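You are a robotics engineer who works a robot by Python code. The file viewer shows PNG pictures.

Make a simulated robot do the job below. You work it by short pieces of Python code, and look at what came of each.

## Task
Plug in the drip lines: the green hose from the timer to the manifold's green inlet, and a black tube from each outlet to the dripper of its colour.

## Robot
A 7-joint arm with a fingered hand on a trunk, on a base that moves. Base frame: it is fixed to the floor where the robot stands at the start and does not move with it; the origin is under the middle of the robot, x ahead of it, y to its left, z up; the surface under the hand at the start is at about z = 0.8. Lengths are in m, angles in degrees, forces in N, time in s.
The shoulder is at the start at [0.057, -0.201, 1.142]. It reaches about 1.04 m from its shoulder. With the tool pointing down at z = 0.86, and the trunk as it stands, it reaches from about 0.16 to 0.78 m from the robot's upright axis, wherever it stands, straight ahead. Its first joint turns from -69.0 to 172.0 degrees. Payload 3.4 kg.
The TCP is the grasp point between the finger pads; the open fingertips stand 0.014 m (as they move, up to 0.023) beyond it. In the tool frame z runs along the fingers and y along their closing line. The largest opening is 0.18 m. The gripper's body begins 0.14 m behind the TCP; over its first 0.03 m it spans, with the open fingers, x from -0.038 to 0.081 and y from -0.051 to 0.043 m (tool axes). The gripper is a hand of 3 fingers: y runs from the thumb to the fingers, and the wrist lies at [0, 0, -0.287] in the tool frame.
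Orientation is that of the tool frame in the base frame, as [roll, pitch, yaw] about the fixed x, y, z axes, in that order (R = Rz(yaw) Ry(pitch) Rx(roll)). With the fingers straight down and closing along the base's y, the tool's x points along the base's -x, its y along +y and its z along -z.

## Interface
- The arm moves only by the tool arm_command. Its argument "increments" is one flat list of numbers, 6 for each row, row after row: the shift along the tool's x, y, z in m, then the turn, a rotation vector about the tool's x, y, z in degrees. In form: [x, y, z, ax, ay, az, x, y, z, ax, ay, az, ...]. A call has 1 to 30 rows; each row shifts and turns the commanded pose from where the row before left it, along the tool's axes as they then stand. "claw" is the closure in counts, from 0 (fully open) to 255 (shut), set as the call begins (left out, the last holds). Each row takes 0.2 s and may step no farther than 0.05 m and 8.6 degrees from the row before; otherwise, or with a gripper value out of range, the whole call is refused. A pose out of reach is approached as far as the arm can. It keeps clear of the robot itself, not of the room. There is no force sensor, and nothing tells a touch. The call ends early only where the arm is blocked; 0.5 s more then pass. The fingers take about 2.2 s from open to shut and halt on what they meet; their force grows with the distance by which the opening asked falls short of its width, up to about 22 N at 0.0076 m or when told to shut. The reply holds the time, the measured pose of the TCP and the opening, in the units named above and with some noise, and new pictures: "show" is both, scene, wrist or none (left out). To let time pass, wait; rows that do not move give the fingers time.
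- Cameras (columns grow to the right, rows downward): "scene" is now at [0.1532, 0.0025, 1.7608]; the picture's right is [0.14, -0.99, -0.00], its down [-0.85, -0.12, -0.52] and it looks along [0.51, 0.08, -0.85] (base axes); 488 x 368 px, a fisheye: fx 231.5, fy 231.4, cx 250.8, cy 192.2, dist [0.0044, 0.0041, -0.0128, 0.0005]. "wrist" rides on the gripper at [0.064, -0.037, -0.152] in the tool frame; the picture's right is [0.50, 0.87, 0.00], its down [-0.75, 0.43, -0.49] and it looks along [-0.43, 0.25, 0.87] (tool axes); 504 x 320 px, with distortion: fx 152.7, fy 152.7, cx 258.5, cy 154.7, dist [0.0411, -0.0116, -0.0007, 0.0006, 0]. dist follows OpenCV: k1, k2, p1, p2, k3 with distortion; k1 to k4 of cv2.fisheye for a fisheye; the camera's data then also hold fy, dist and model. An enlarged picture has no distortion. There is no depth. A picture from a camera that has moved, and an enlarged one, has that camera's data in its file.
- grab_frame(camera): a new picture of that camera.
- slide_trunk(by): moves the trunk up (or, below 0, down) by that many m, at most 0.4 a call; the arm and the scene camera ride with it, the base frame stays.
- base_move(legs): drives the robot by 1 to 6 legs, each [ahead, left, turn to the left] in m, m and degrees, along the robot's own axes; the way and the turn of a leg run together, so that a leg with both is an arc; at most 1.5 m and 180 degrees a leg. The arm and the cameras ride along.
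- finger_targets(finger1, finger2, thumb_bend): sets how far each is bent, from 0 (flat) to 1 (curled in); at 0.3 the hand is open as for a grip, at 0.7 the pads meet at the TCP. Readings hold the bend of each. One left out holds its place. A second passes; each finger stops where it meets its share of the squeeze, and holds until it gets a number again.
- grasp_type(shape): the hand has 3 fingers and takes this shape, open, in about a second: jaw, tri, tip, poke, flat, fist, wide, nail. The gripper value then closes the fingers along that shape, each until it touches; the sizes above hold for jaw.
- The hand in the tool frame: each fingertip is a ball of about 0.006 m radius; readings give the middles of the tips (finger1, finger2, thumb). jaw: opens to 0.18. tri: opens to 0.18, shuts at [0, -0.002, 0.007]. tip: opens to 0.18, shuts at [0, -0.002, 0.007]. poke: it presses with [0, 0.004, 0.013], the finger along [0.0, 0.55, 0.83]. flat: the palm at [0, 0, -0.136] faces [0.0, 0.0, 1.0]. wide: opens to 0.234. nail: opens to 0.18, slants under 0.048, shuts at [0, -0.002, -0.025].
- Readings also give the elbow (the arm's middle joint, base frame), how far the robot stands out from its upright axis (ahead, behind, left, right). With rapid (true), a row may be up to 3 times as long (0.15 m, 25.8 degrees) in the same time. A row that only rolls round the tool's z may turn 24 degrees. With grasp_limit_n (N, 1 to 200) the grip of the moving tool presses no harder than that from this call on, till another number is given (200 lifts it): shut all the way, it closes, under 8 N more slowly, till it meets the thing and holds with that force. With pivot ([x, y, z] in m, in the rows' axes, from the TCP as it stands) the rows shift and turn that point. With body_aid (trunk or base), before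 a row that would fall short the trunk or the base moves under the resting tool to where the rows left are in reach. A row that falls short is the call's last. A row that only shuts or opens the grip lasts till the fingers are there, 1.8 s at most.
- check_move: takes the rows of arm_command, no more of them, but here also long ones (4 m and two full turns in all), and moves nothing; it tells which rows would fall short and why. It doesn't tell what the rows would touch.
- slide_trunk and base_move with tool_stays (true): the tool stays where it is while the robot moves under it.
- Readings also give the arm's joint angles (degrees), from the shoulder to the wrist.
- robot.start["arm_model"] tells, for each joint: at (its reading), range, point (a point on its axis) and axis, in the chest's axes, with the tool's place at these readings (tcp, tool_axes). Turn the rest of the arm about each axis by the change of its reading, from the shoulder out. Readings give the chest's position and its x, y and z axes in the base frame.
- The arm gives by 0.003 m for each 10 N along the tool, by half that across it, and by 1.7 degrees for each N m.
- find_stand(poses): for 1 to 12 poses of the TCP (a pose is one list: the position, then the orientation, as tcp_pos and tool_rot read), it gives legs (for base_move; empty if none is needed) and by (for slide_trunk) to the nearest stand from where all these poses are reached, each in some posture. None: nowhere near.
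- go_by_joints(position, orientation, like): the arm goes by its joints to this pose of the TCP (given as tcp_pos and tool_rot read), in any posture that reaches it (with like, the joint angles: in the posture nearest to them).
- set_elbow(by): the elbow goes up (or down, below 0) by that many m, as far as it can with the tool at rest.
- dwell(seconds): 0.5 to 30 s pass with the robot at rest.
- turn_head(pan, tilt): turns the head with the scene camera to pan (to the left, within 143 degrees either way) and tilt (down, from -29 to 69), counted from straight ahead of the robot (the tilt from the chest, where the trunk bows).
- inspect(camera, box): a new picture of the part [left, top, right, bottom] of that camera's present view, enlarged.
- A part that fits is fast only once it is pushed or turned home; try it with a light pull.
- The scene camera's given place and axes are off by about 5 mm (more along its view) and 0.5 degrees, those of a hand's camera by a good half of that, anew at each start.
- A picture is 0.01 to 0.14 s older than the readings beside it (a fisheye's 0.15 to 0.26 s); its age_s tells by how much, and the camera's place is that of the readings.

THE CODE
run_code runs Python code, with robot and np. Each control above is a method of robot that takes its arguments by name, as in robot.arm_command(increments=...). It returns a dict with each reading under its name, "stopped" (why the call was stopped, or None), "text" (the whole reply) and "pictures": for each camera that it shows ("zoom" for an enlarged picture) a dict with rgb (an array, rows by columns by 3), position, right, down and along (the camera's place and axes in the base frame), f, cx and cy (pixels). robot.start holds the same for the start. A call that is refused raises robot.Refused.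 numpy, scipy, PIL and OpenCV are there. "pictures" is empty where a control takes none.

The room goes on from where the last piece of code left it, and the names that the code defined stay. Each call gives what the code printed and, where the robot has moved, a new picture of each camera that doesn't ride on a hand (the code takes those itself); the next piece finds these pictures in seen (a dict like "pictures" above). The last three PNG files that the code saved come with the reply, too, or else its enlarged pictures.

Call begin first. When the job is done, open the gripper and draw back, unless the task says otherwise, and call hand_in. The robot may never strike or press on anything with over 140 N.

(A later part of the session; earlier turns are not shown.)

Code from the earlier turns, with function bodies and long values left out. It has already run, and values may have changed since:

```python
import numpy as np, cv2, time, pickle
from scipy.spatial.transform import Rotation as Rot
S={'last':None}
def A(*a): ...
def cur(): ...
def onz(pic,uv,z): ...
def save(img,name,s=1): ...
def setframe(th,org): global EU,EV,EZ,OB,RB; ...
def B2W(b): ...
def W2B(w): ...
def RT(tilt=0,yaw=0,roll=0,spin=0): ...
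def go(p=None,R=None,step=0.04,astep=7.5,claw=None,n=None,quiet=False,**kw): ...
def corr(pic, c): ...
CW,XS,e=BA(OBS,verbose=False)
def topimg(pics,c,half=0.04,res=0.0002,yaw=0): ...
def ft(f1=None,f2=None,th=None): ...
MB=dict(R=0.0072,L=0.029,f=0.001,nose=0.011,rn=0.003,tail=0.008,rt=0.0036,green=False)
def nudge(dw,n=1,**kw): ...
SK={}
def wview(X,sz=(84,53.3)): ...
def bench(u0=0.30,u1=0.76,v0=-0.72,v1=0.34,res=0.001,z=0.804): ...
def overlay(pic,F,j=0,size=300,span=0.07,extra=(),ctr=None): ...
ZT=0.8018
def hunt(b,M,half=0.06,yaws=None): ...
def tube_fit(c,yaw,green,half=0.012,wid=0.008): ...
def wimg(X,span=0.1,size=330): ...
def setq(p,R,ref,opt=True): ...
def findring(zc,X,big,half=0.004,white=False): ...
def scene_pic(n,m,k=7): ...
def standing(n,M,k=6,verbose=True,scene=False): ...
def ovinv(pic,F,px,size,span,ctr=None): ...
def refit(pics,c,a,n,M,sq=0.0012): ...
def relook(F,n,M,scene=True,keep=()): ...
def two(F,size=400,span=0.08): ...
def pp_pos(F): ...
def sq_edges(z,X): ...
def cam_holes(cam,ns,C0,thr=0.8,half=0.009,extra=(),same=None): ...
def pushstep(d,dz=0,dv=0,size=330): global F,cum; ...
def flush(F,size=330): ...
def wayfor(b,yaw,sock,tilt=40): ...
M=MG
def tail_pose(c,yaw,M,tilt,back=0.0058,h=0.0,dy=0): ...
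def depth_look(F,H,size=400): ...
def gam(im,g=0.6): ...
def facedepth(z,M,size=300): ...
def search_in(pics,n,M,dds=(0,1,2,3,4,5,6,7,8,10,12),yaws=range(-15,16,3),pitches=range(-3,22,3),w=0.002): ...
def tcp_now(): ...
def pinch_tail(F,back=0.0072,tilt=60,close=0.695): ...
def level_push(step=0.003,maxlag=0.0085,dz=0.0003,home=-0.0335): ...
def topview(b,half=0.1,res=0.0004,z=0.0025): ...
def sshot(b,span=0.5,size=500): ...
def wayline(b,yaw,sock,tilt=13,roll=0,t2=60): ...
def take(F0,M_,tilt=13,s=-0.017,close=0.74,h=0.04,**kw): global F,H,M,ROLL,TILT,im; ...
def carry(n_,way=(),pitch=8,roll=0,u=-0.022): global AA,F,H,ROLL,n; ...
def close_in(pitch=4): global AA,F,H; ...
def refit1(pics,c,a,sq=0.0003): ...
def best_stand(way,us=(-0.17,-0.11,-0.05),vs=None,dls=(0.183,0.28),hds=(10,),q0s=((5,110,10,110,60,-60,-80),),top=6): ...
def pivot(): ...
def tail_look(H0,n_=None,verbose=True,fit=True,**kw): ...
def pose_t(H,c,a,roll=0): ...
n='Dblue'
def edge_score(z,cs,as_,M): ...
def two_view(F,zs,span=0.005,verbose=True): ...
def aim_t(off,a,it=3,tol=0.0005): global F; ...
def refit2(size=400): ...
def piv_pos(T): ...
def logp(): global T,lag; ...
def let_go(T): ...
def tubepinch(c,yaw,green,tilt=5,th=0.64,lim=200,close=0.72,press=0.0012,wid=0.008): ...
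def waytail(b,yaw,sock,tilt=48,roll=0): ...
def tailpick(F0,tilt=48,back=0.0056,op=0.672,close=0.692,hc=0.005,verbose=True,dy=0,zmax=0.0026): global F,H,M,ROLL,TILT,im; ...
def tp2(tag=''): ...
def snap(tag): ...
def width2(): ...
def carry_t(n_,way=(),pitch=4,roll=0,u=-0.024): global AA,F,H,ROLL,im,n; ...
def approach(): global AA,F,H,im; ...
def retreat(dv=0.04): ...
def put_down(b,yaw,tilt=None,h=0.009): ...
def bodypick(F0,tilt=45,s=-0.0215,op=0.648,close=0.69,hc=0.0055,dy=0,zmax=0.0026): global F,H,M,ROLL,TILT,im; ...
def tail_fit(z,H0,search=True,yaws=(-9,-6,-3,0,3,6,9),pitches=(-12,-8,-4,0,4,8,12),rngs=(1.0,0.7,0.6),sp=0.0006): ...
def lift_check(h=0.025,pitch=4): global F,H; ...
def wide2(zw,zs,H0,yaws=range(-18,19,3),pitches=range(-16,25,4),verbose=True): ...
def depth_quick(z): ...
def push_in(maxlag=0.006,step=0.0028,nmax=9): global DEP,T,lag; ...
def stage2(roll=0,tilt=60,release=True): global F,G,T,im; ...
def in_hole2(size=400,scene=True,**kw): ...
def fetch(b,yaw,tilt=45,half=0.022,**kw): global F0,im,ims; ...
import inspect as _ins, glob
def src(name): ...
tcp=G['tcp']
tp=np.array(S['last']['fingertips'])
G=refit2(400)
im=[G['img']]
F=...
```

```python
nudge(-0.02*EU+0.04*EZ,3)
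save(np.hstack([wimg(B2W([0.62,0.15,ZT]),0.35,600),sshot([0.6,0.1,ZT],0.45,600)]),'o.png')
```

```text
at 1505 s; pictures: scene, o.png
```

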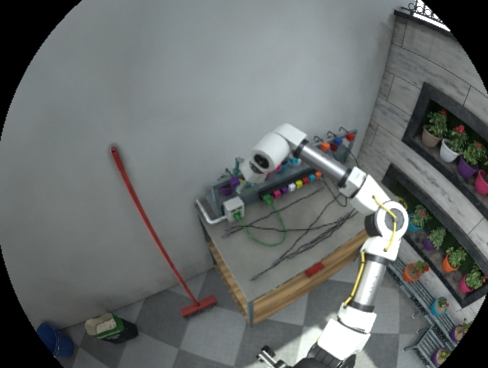

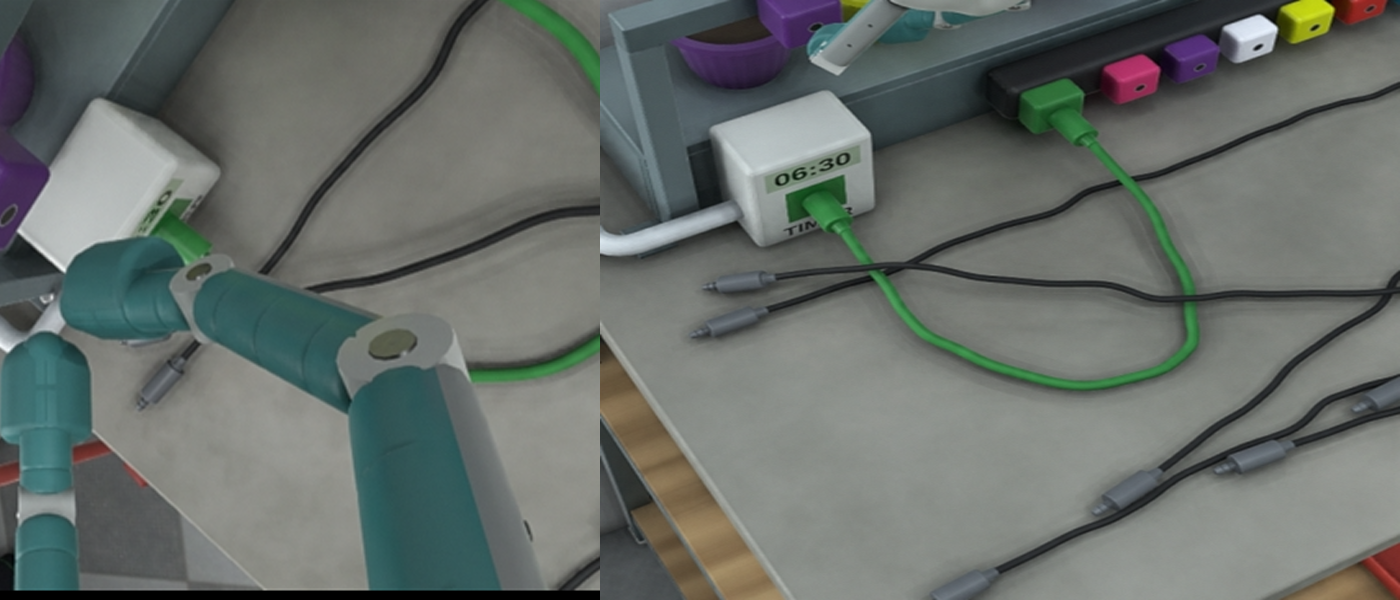

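```python
p,R=cur(); b=W2B(p); print(b)
r=go(B2W([0.55,0.22,1.2]),RT(45,0,0,-90),step=0.04); print(r['ok'],S['last']['joint angles'])
img=bench(); save(img,'o.png')
```

```text
[0.6549 0.1505 1.0864]
True [-2.1, 121.8, 50.0, 100.9, -82.4, 79.3, 43.4]
at 1506 s; pictures: scene, o.png
```

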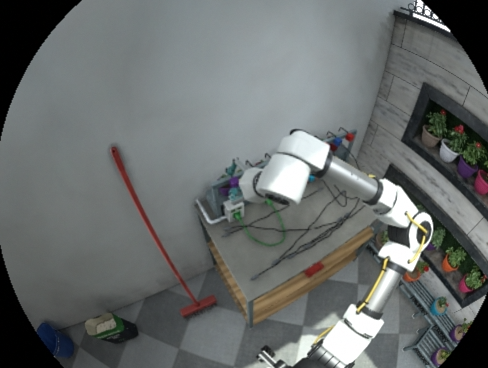

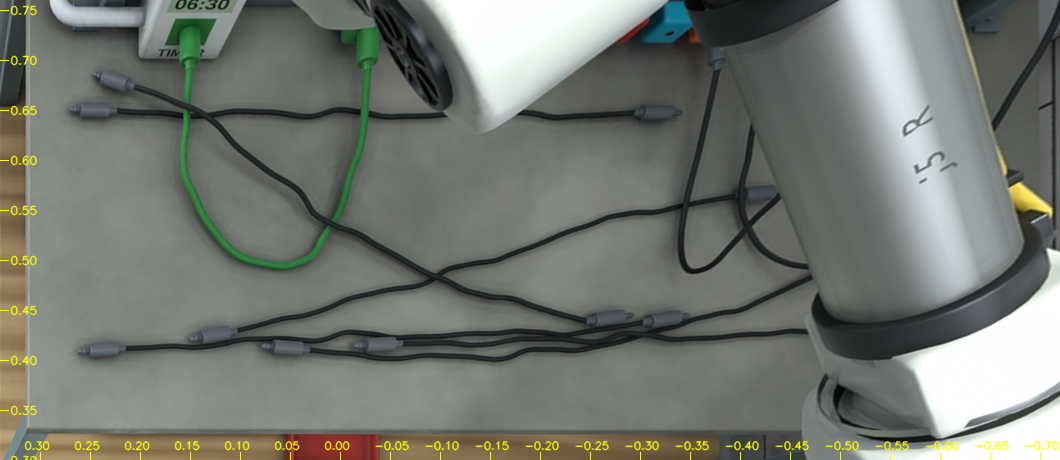

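```python
lib=r'''
def rdist(R1,R2): return np.degrees(np.linalg.norm(Rot.from_matrix(R1@R2.T).as_rotvec()))
def pinch_at(b,yaw,force=None,h=0.09,**kw):
    global PIN
    p0,R0=cur(); y=min([yaw,yaw+180],key=lambda y:rdist(RT(5,y,0,0),R0)) if force is None else force
    y=(y+180)%360-180; c=B2W([b[0],b[1],ZT+0.0025]); R=RT(5,y,0,0)
    r=go(c+h*EZ,R,step=0.04); print('above',r['ok'],y,S['last']['joint angles'])
    if not r['ok']: return None
    PIN=tubepinch(c,y,False,**kw)
    if PIN is None: nudge(0.02*EZ,2); ft(0.70,0.70,0.61)
    return PIN
def pin_move(way):
    # way: list of (u,v,h,dyaw) for the pinched point; dyaw counted from the pinch
    global PIN0
    p0,R0=PIN0; c=PIN[0]
    for u,v,h,dy in way:
        Rz=Rot.from_euler('z',dy,degrees=True).as_matrix(); X=B2W([u,v,c[2]+h]); r=go(X+Rz@(p0-c),Rz@R0,step=0.02,astep=7)
        T=np.array(S['last']['fingertips']); print(r['ok'],'width %.1f'%(((T[0,1]+T[1,1])/2-T[2,1])*1000))
        if not r['ok']: return False
    return True
def pin_open(h=0.08):
    ft(0.69,0.69,0.62); nudge(0.015*EZ,2); nudge((h-0.015)*EZ,2)
'''
open('lib34.py','w').write(lib); exec(lib)
r=go(B2W([0.47,0.0,1.05]),RT(20,0,0,-90),step=0.04); print(r['ok'],S['last']['joint angles'])
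P=pinch_at((0.461,-0.185),-108); PIN0=cur()
save(np.hstack([wimg(B2W([0.461,-0.185,ZT]),0.12,500),sshot([0.461,-0.185,ZT],0.3,500)]),'o.png')
```

```text
True [7.7, 93.3, 41.0, 94.5, -89.6, 106.5, 15.4]
above True 72 [-3.4, 94.5, 26.6, 59.1, -87.3, 101.6, -0.4]
tube [ 0.4567 -0.1836  0.8043] 72 sc 0.56
z 2.7 0.2 [[0.0064, 0.0035, 0.0066], [-0.0057, 0.0039, 0.0062], [0.0, -0.0195, 0.0064]]
[[0.0045, 0.0076, 0.0067], [-0.0064, 0.0075, 0.007], [-0.0003, -0.0062, 0.0067]] width 13.7
at 1518 s; pictures: scene, o.png
```

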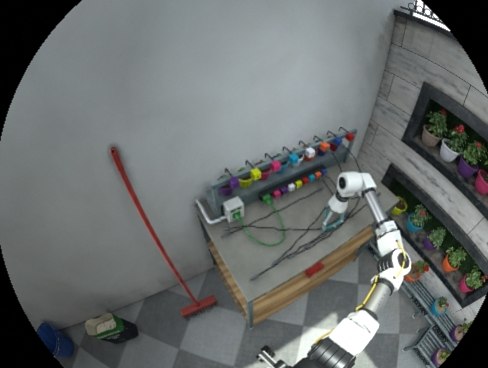

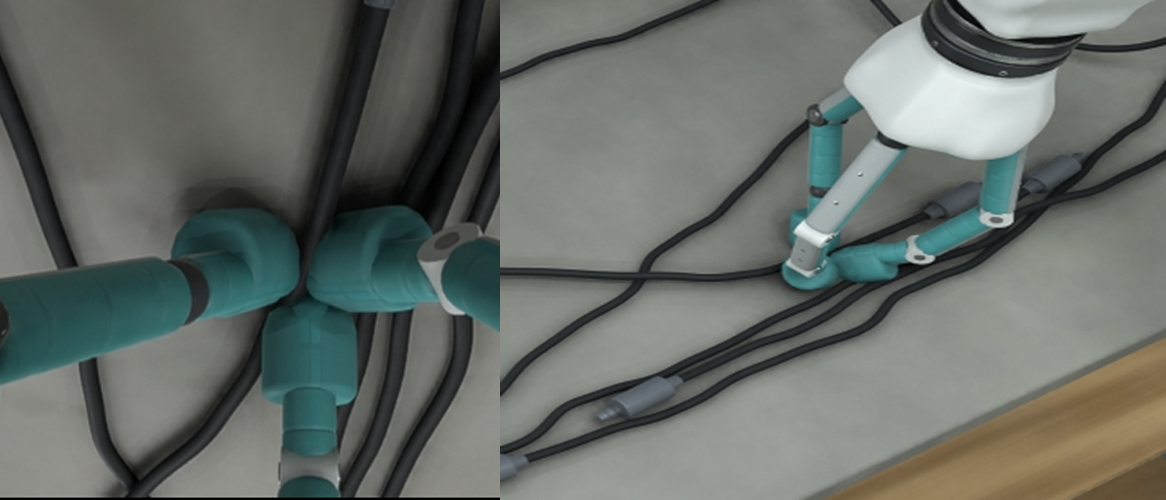

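```python
pin_move([(0.458,-0.184,0.012,0),(0.475,-0.195,0.03,8),(0.495,-0.195,0.02,15),(0.492,-0.185,0.004,15)]); pin_open(0.12)
save(np.hstack([topview([0.49,-0.24],0.1) if False else wimg(B2W([0.49,-0.24,ZT]),0.2,500),sshot([0.55,-0.05,ZT],0.6,700)[100:600]]),'o.png')
```

```text
True width 15.2
True width 14.5
True width 14.5
True width 14.5
Traceback (most recent call last):
  File "code244", line 1, in <module>
    pin_move([(0.458,-0.184,0.012,0),(0.475,-0.195,0.03,8),(0.495,-0.195,0.02,15),(0.492,-0.185,0.004,15)]); pin_open(0.12)
                                                                                                             ~~~~~~~~^^^^^^
  File "code27", line 3, in nudge
    R=cur()[1]; return upd(robot.arm_command(increments=flat([list(R.T@np.array(dw)/n)+[0,0,0]]*n),**kw))
                           ~~~~~~~~~~~~~~~~~^^^^^^^^^^^^^^^^^^^^^^^^^^^^^^^^^^^^^^^^^^^^^^^^^^^^^^^^^^^^
Refused: row 1 steps farther than a row can; nothing moved
at 1525 s; pictures: scene
```

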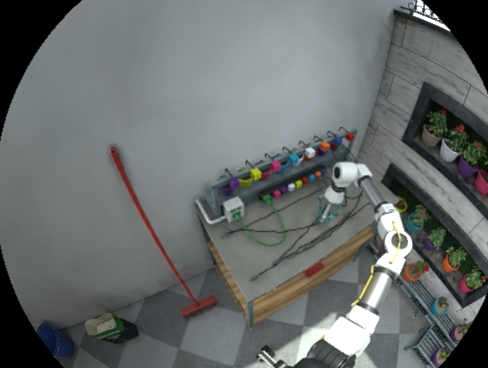

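```python
def pin_open(h=0.08):
    ft(0.69,0.69,0.62); nudge(0.015*EZ,2); nudge((h-0.015)*EZ,int(np.ceil(h/0.04)))
nudge(0.1*EZ,3)
save(np.hstack([wimg(B2W([0.49,-0.24,ZT]),0.2,500),sshot([0.55,-0.05,ZT],0.6,700)[100:600]]),'o.png')
print([ (k,getattr(fetch.__code__,k)) for k in ('co_names','co_consts')])
print([ (k,getattr(setq.__code__,k)) for k in ('co_names','co_consts')])
print([ (k,getattr(waytail.__code__,k)) for k in ('co_names','co_consts')])
print([ (k,getattr(best_stand.__code__,k)) for k in ('co_names','co_consts')])
```

```text
[('co_names', ('RT', 'B2W', 'ZT', 'adir', 'go', 'PB', 'hunt', 'MB', 'np', 'arange', 'round', 'F0', 'cv2', 'resize', 'ims', 'im', 'linalg', 'norm', 'W2B', 'A', 'print', 'bodypick', 'lift_check')), ('co_consts', (None, 0, -90, 1, 0.06, 0.03, ('step',), -28, 29, 4, ('yaws',), 'img', (300, 300), 'ok', 'sc', 1.2, 'c', 0.014, 'a', 2, 'not found', False, 'tilt'))]
[('co_names', ('ik', 'np', 'array', 'float', 'chest', 'S', 'linspace', 'fkJ', 'W2B', 'print', 'round', 'margin', 'min', 'max', 'gbj')), ('co_consts', (None, 60, ('it', 'opt'), 'last', 'joint angles', 0, 1, 12, 3, 5, 'setq', 'e %.3f m %.0f', 'zmin %.2f umax %.2f %.2f', 2, 0.003, 0.88, 0.62, 0.63, 'not taken', False, 'stopped'))]
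[('co_names', ('W2B', 'SK', 'A', 'B2W', 'RT')), ('co_consts', (None, 0, 1, 0.816, 2, 0.9, 0.54, 0.96, 0.87, 0.11, -90, 6, -0.075, 0.003, -0.035, 0.009, 60))]
[('co_names', ('chest_for', 'seqm', 'np', 'array', 'float', 'min', 'append', 'sort', 'print', 'round')), ('co_consts', (None, <code object <genexpr> at 0x7f1a05e5a500, file "code191", line 13>, 0.002, 100, 0, <code object <lambda> at 0x7f1a05b648f0, file "code191", line 14>, ('key',), 1, 5, 'elbow v %.2f', 6, 4))]
at 1526 s; pictures: scene, o.png
```

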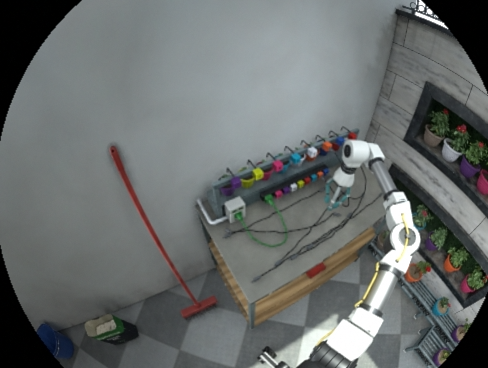

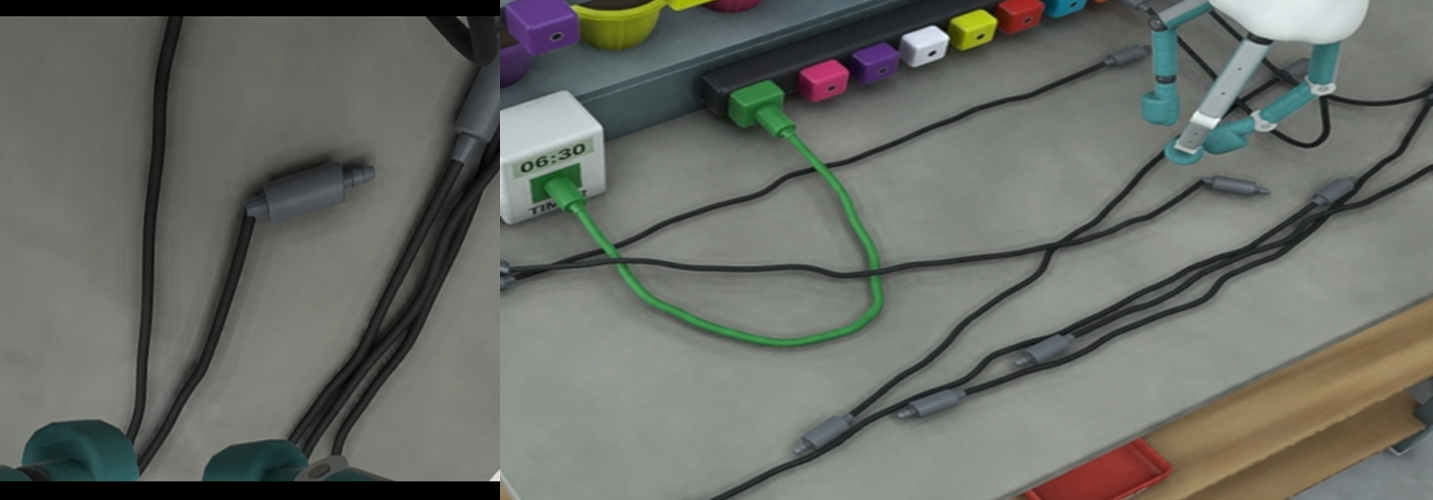

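```python
r=go(B2W([0.47,-0.3,1.05]),cur()[1],step=0.04)
img=bench(u0=0.36,u1=0.74,v0=-0.36,v1=0.32,res=0.0006); save(img,'o.png')
```

```text
OFF by 0.0594 m 0.5 deg time: 1527.7 | tcp_pos: [0.5116, -0.1821, 1.0079] | tool_rot: [179.6, 5.3, -83.7] | width: 0.0146 | shape: fingers | bend: [0.69, 0.69, 0.62] | fingertips: [[0.0076, 0.0037, 0.0072], [-0.0082, 0.0047, 0.008], [0.
at 1528 s; pictures: scene, o.png
```

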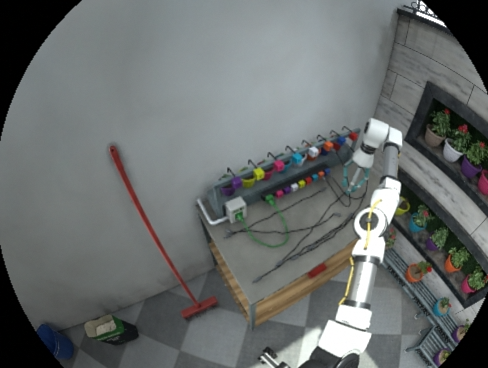

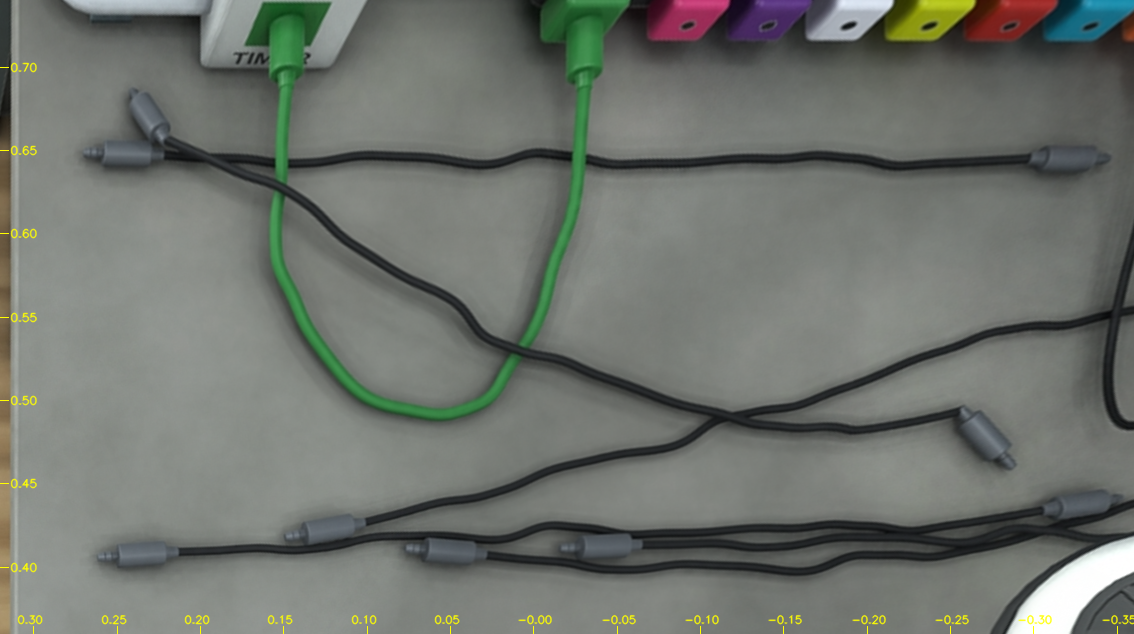

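```python
r=go(B2W([0.52,0.0,0.98]),cur()[1],step=0.04)
P=pinch_at((0.568,0.067),62); PIN0=cur()
im=[wimg(B2W([0.568,0.067,ZT]),0.12,500)]
if P is not None:
    pin_move([(0.568,0.067,0.015,0),(0.55,0.075,0.04,5),(0.48,0.10,0.04,15),(0.465,0.11,0.02,20)])
im.append(sshot([0.55,0.0,ZT],0.6,800)[150:650]); save(np.hstack(im),'o.png')
```

```text
above True 62 [-21.3, 120.8, 21.7, 75.7, -57.5, 78.3, 35.8]
tube [0.5633 0.0687 0.8043] 70 sc 0.26
at 1537 s; pictures: scene, o.png
```

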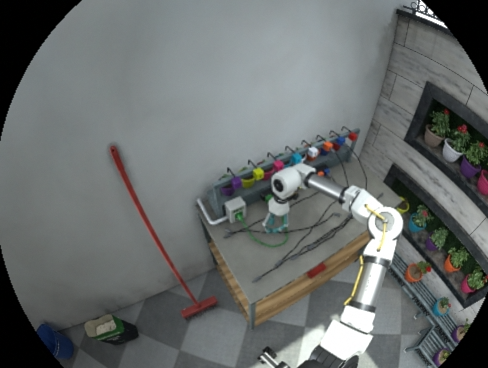

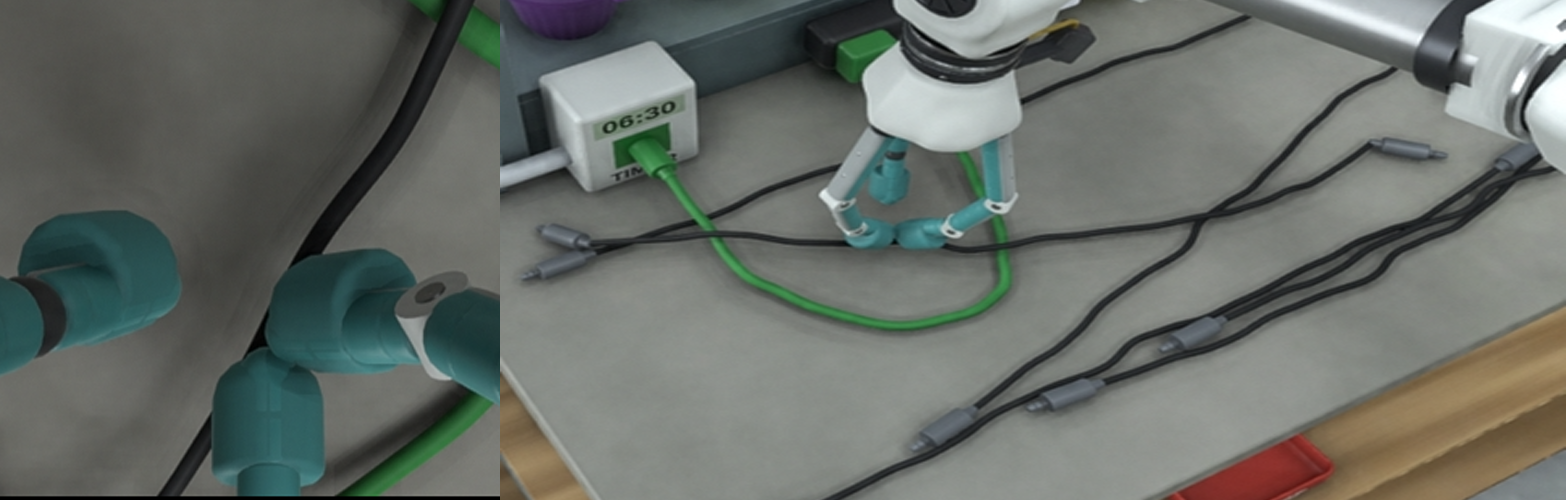

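```python
def blindpinch(b,y,**kw):
    global tube_fit,PIN,PIN0
    old=tube_fit; c=B2W([b[0],b[1],ZT+0.0025])
    tube_fit=lambda c_,y_,g,wid=0:(c,y,1.0,wview(c))
    try: PIN=tubepinch(c,y,False,**kw)
    finally: tube_fit=old
    PIN0=cur(); return PIN
P=blindpinch((0.5645,0.068),66,th=0.63)
im=[wimg(B2W([0.568,0.067,ZT]),0.12,500)]
if P is not None:
    pin_move([(0.565,0.067,0.015,0),(0.55,0.075,0.04,5),(0.48,0.10,0.04,12),(0.465,0.11,0.02,16)])
im.append(sshot([0.55,0.0,ZT],0.6,800)[150:650]); save(np.hstack(im),'o.png')
```

```text
tube [0.5645 0.068  0.8043] 66 sc 1.00
z 0.4 0.4 [[0.0068, 0.0036, 0.007], [-0.0065, 0.0053, 0.008], [-0.0003, -0.0223, 0.0068]]
[[0.0068, 0.0036, 0.007], [-0.0068, 0.003, 0.0074], [0.0001, -0.0149, 0.009]] width 18.2
True width 17.3
True width 17.3
True width 17.3
True width 17.3
at 1546 s; pictures: scene, o.png
```

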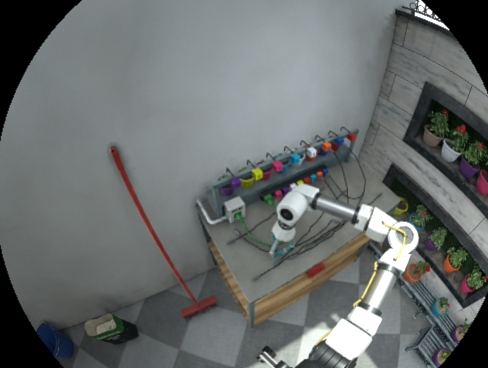

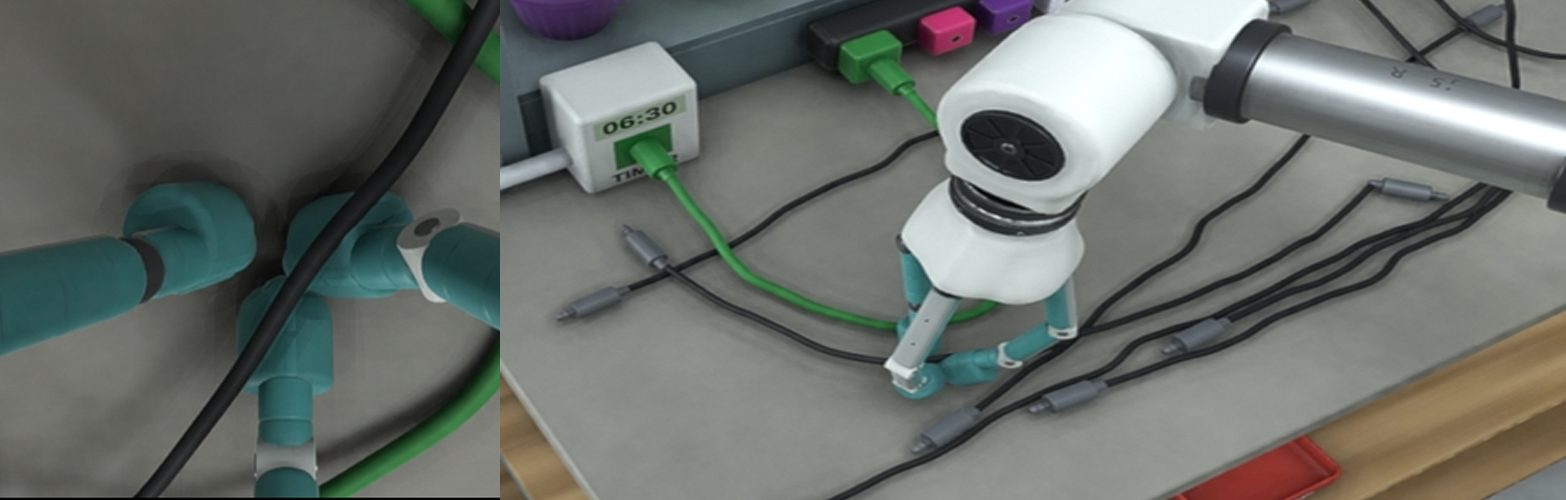

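```python
pin_move([(0.465,0.11,0.005,16)]); ft(0.64,0.64,0.58); im=[wimg(B2W([0.465,0.11,ZT]),0.12,400)]
R=cur()[1]; nudge(R@A(0,0.008,0)+0.002*EZ); nudge(0.02*EZ,2); im.append(wimg(B2W([0.465,0.11,ZT]),0.12,400))
save(np.hstack(im),'o.png')
```

```text
True width 17.3
at 1550 s; pictures: scene, o.png
```

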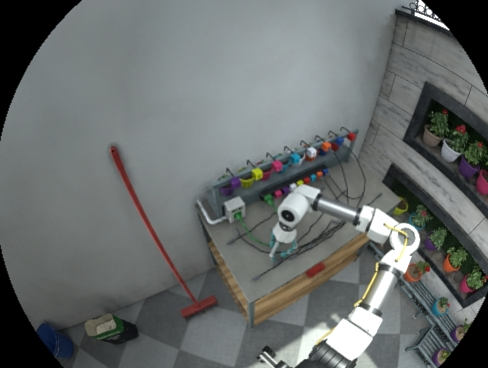

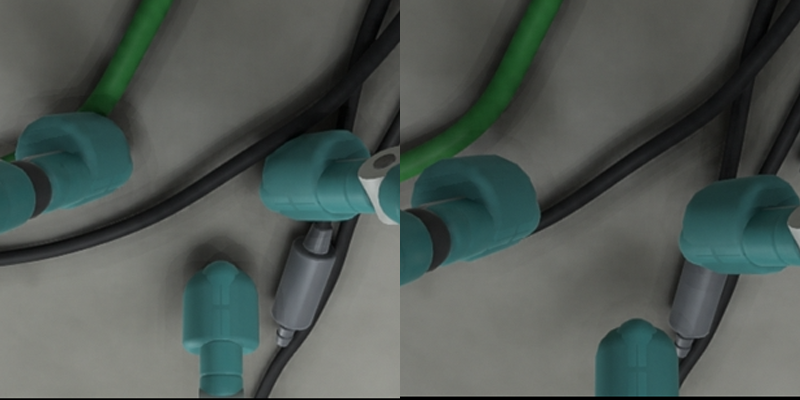

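```python
nudge(0.08*EZ,2); r=go(B2W([0.40,-0.22,1.0]),cur()[1],step=0.04); print(r['ok'],S['last']['joint angles'])
img=bench(u0=0.36,u1=0.74,v0=-0.36,v1=0.32,res=0.0006); save(img,'o.png')
```

```text
True [22.5, 118.1, -25.7, 56.4, -54.5, 95.6, -22.9]
at 1554 s; pictures: scene, o.png
```

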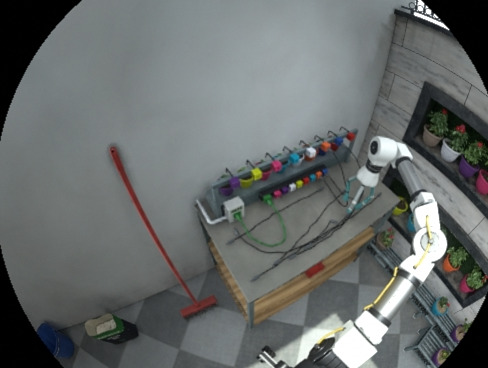

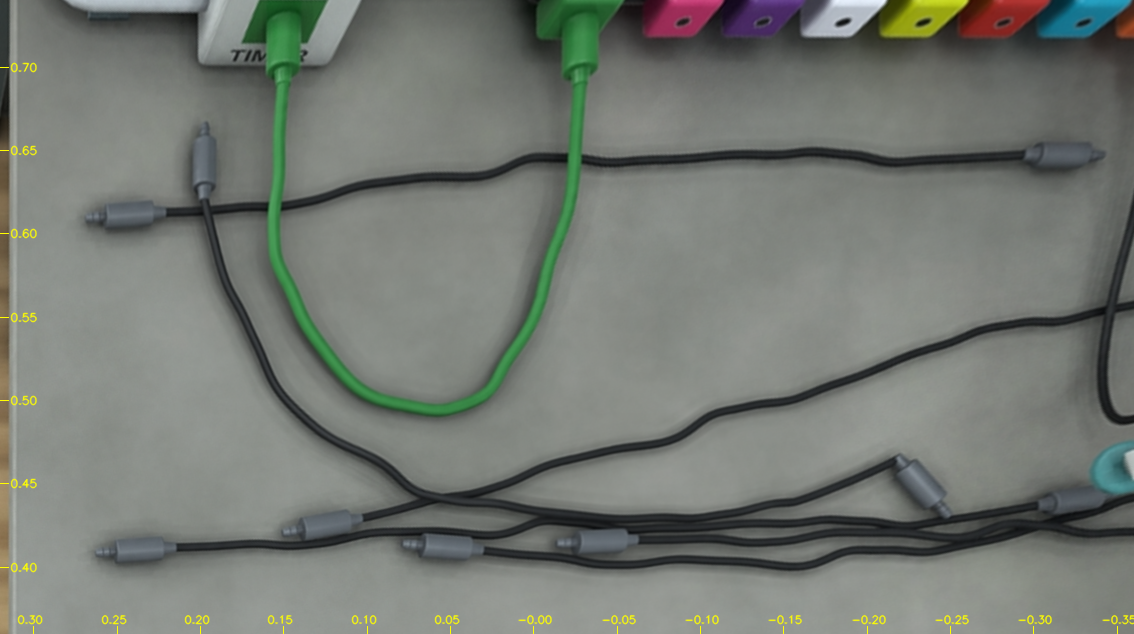

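```python
r=go(B2W([0.5,0.1,1.0]),RT(5,50,0,0),step=0.04); print(r['ok'],S['last']['joint angles'])
P=pinch_at((0.572,0.183),18,force=18); PIN0=cur()
im=[wimg(B2W([0.572,0.183,ZT]),0.12,500)]
if P is not None:
    pin_move([(0.572,0.184,0.012,0),(0.55,0.195,0.03,-5),(0.50,0.22,0.02,-15),(0.475,0.225,0.008,-18)])
im.append(sshot([0.55,0.1,ZT],0.5,800)[150:650]); save(np.hstack(im),'o.png')
```

```text
True [2.5, 135.3, -3.4, 88.9, -41.2, 74.5, 46.0]
above True 18 [-20.9, 136.8, 13.4, 86.5, -47.6, 63.4, 90.3]
tube [0.5719 0.1832 0.8043] 22 sc 0.56
z 0.5 0.5 [[0.0059, 0.0049, 0.0068], [-0.0062, 0.0038, 0.0065], [-0.0008, -0.0201, 0.0066]]
[[0.0044, 0.0046, 0.0077], [-0.006, 0.0073, 0.0089], [-0.0003, -0.008, 0.0084]] width 14.0
True width 14.7
True width 15.6
True width 15.6
True width 15.6
at 1568 s; pictures: scene, o.png
```

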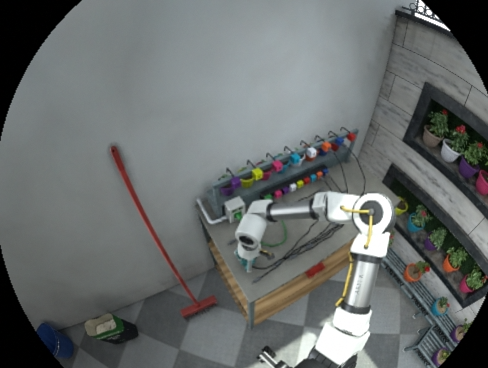

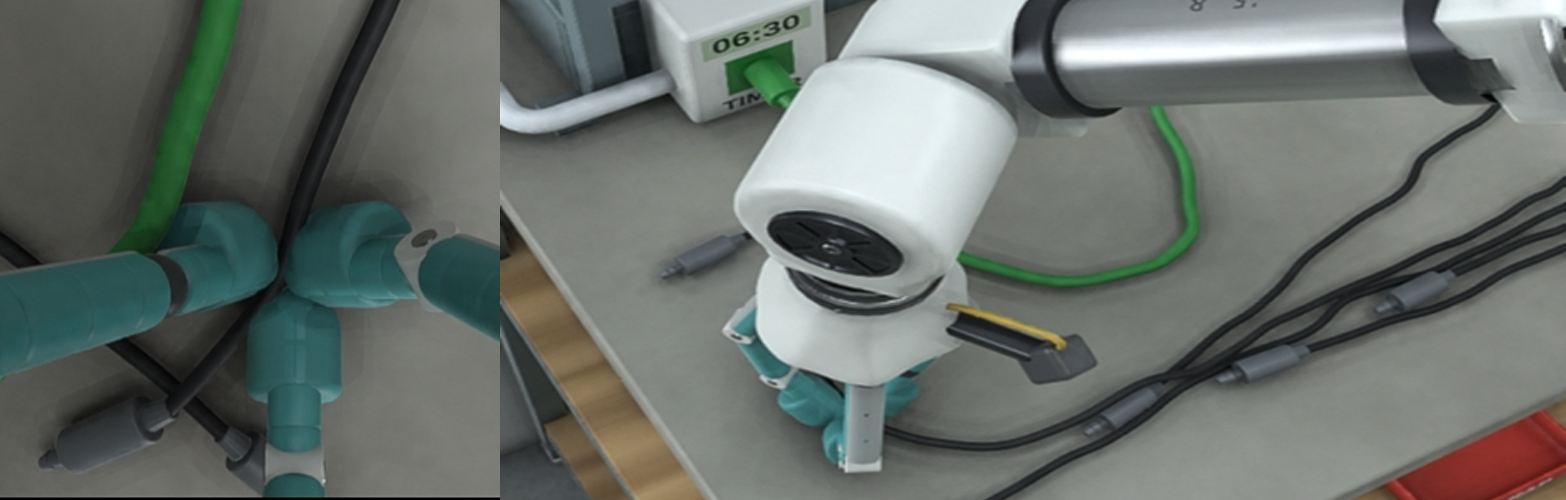

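```python
pin_move([(0.473,0.225,0.003,-18)]); pin_open(0.12)
im=[wimg(B2W([0.55,0.21,ZT]),0.2,500)]
r=go(B2W([0.42,0.0,1.05]),RT(30,0,0,-90),step=0.04); print(r['ok'],S['last']['joint angles'])
img=bench(u0=0.36,u1=0.74,v0=-0.36,v1=0.32,res=0.00076); im.append(cv2.resize(img,(895,500))); save(np.hstack(im),'o.png')
```

```text
True width 15.6
True [71.7, 114.2, -32.9, 109.2, -75.6, 82.5, 14.6]
at 1575 s; pictures: scene, o.png
```

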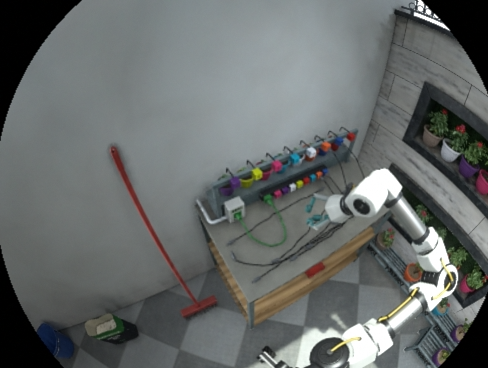

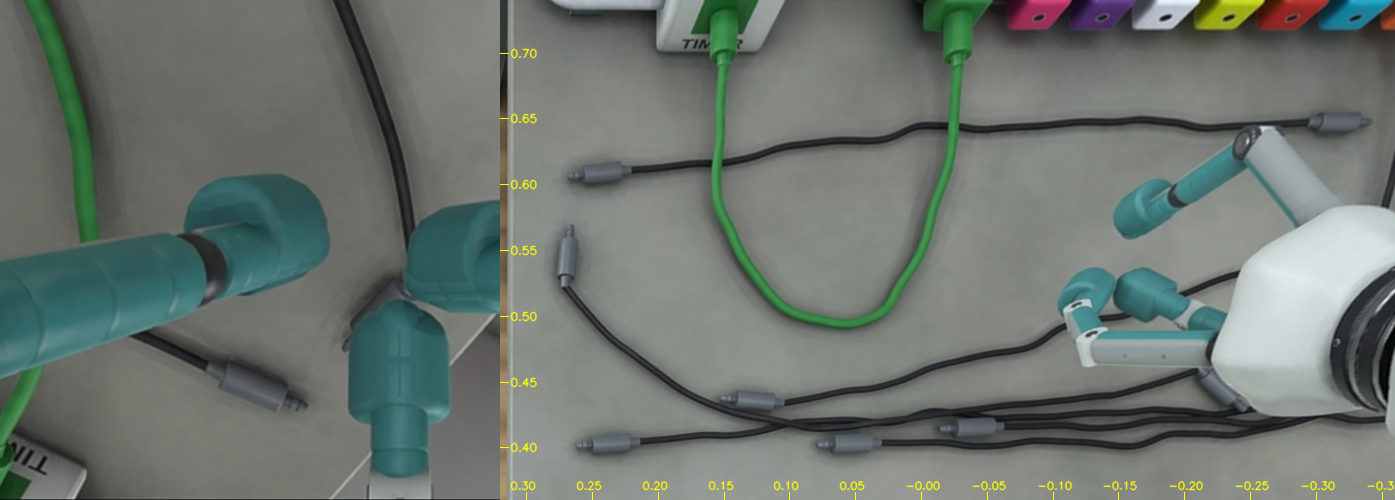

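```python
R=RT(45,-5,0,-90); p=B2W([0.50,0.26,0.95])
ok=setq(p,R,[-19,114,45,92,-87,63,27]); print(ok,S['last']['joint angles'])
if ok:
    ok=fetch((0.546,0.268),-5); print(ok)
    save(np.hstack(im),'o.png')
```

```text
setq [ -14.  120.   40.  133. -109.   70.   85.] e 0.000 m 11 zmin 0.95 umax 0.50 0.31
t 1578.6 p [0.4543, 0.3343, 0.9495] rot [-135.2, 0.0, -86.3] w 0.0145 q [-11.9, 121.5, 38.9, 132.8, -108.1, 69.4, 85.6] base [-0.1754, 0.4151, 18.9] trunk [-0.183, 0.359]
True [-11.9, 121.5, 38.9, 132.8, -108.1, 69.4, 85.6]
hunt [0.556 0.266 0.809] -5 1.6
bodypick err mm: s 0.3 y 0.9 z 1.6 [68] plug z 6.1 [[0.0169, 0.0097, 0.0068], [-0.0173, 0.0096, 0.0069]]
   now s 1.1 y 0.6 z 2.4 [[0.0163, 0.0093, 0.0066], [-0.0169, 0.0089, 0.007]]
a [ 16.1  10.    6.2 -17.    9.5   5.7   0.  -38.1   7.2] [0.64, 0.64, 0.56]
b z 818.1 [ 11.3   3.    8.3 -12.2   6.    9.3   0.  -38.1   7.2] [0.68, 0.67, 0.56]
1590.6  ang [5.1 4.7] inhand [10.5 44.4] e [-10.6  -3.8  -0.8] [32] rms 1.28 sc 0.90 piv [2.8 5.2 9.2]
width 14.5 [ 10.    7.8   6.6  -4.5   2.6  11.8   0.  -38.1   7.2] [0.68, 0.69, 0.56]
False
at 1591 s; pictures: scene, o.png
```

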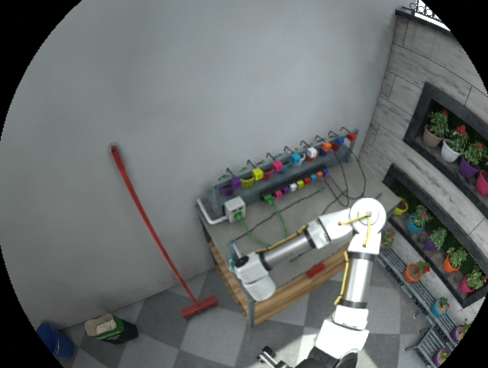

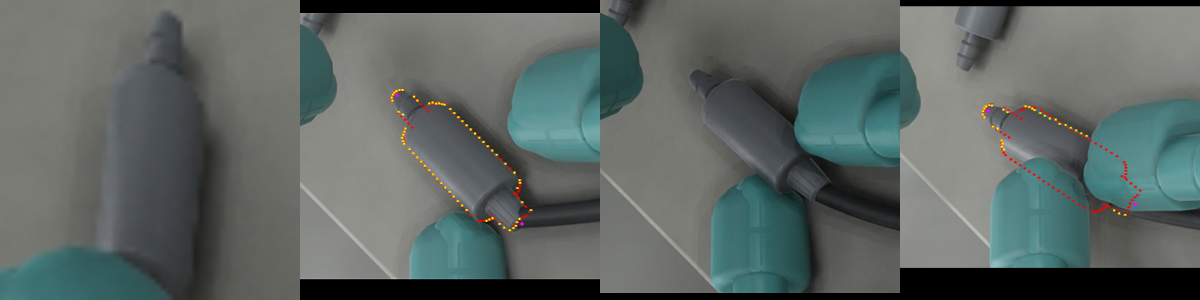

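```python
ft(0.62,0.62,0.56); nudge(0.04*EZ-0.02*EU,2)
F0=hunt((0.548,0.268),MB,half=0.05)
save(np.hstack([cv2.resize(F0['img'],(500,500)),wimg(B2W([0.53,0.26,ZT]),0.15,500)]),'o.png')
```

```text
hunt [0.612 0.249 0.809] 4 0.31
at 1593 s; pictures: scene, o.png
```

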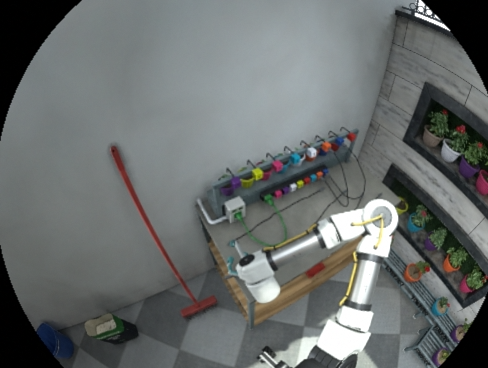

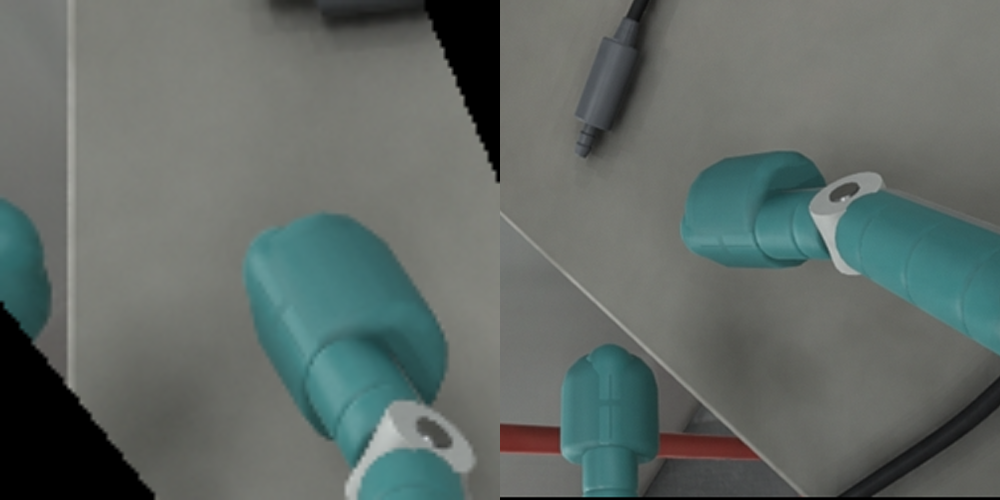

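```python
w=robot.grab_frame(camera='wrist')['pictures']['wrist']
save(np.hstack([cv2.resize(w['rgb'],(945,600)),sshot([0.48,0.28,ZT],0.4,600)]),'o.png')
```

```text
at 1593 s; pictures: o.png
```

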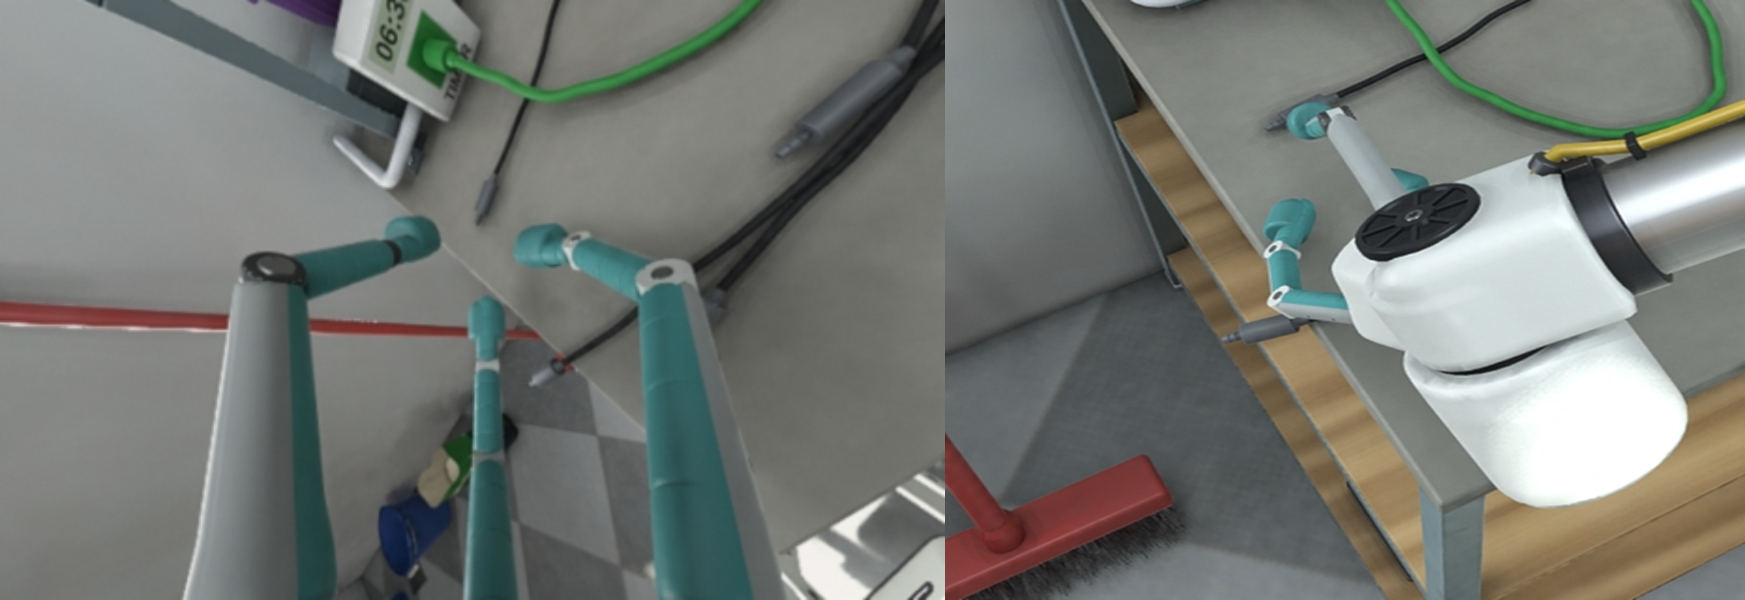

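```python
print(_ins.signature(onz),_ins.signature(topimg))
wc=corr(w,CW)
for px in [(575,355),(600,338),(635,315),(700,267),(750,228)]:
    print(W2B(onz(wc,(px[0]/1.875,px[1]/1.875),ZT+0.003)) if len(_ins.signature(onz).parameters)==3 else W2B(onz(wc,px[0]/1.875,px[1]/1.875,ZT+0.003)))
img,_=topimg([wc],B2W([0.45,0.24,ZT+0.003]),0.1,0.0003); save(img,'o.png')
```

```text
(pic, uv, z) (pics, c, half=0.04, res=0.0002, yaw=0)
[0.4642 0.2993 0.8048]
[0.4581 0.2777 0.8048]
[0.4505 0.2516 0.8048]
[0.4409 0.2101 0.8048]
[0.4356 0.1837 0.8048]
at 1593 s; pictures: o.png
```

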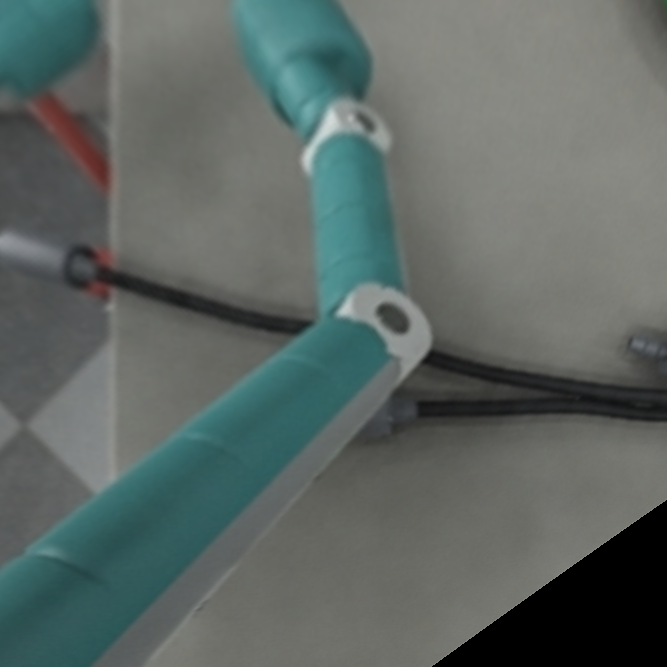

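```python
P=pinch_at((0.4575,0.276),74,force=74,h=0.05); PIN0=cur()
im=[wimg(B2W([0.4575,0.276,ZT]),0.12,500)]
if P is not None:
    pin_move([(0.458,0.275,0.012,0),(0.48,0.24,0.035,-8),(0.52,0.20,0.02,-25),(0.515,0.19,0.005,-25)])
    im.append(wimg(B2W([0.53,0.21,ZT]),0.15,500))
save(np.hstack(im),'o.png')
```

```text
above True 74 [-29.8, 123.3, 38.5, 107.4, -67.2, 70.6, 62.0]
tube [0.4577 0.2759 0.8043] 74 sc 0.46
z 0.6 0.6 [[0.0063, 0.0037, 0.0068], [-0.0066, 0.003, 0.0085], [0.0, -0.0202, 0.007]]
[[0.0058, 0.0017, 0.0076], [-0.0052, 0.0039, 0.0083], [-0.0001, -0.0083, 0.0067]] width 11.1
True width 7.9
True width 7.9
True width 7.9
True width 7.9
at 1605 s; pictures: scene, o.png
```

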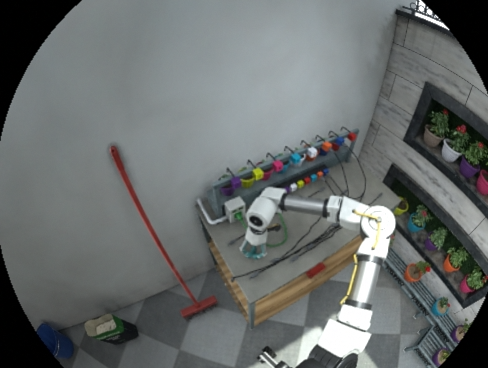

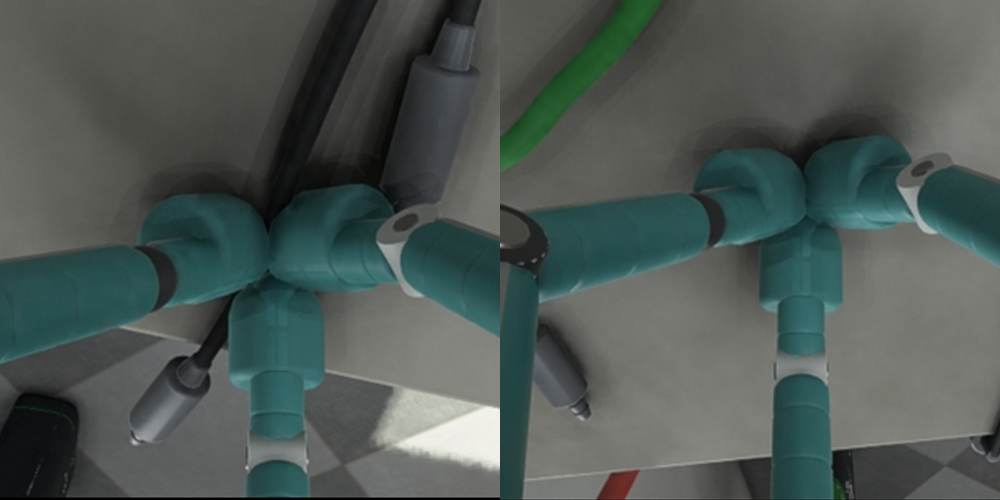

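```python
nudge(0.05*EZ,2)
w=robot.grab_frame(camera='wrist')['pictures']['wrist']; wc=corr(w,CW)
img,_=topimg([wc],B2W([0.45,0.26,ZT+0.003]),0.1,0.0004)
save(np.hstack([img,sshot([0.45,0.26,ZT],0.3,img.shape[0])]),'o.png')
```

```text
at 1606 s; pictures: scene, o.png
```

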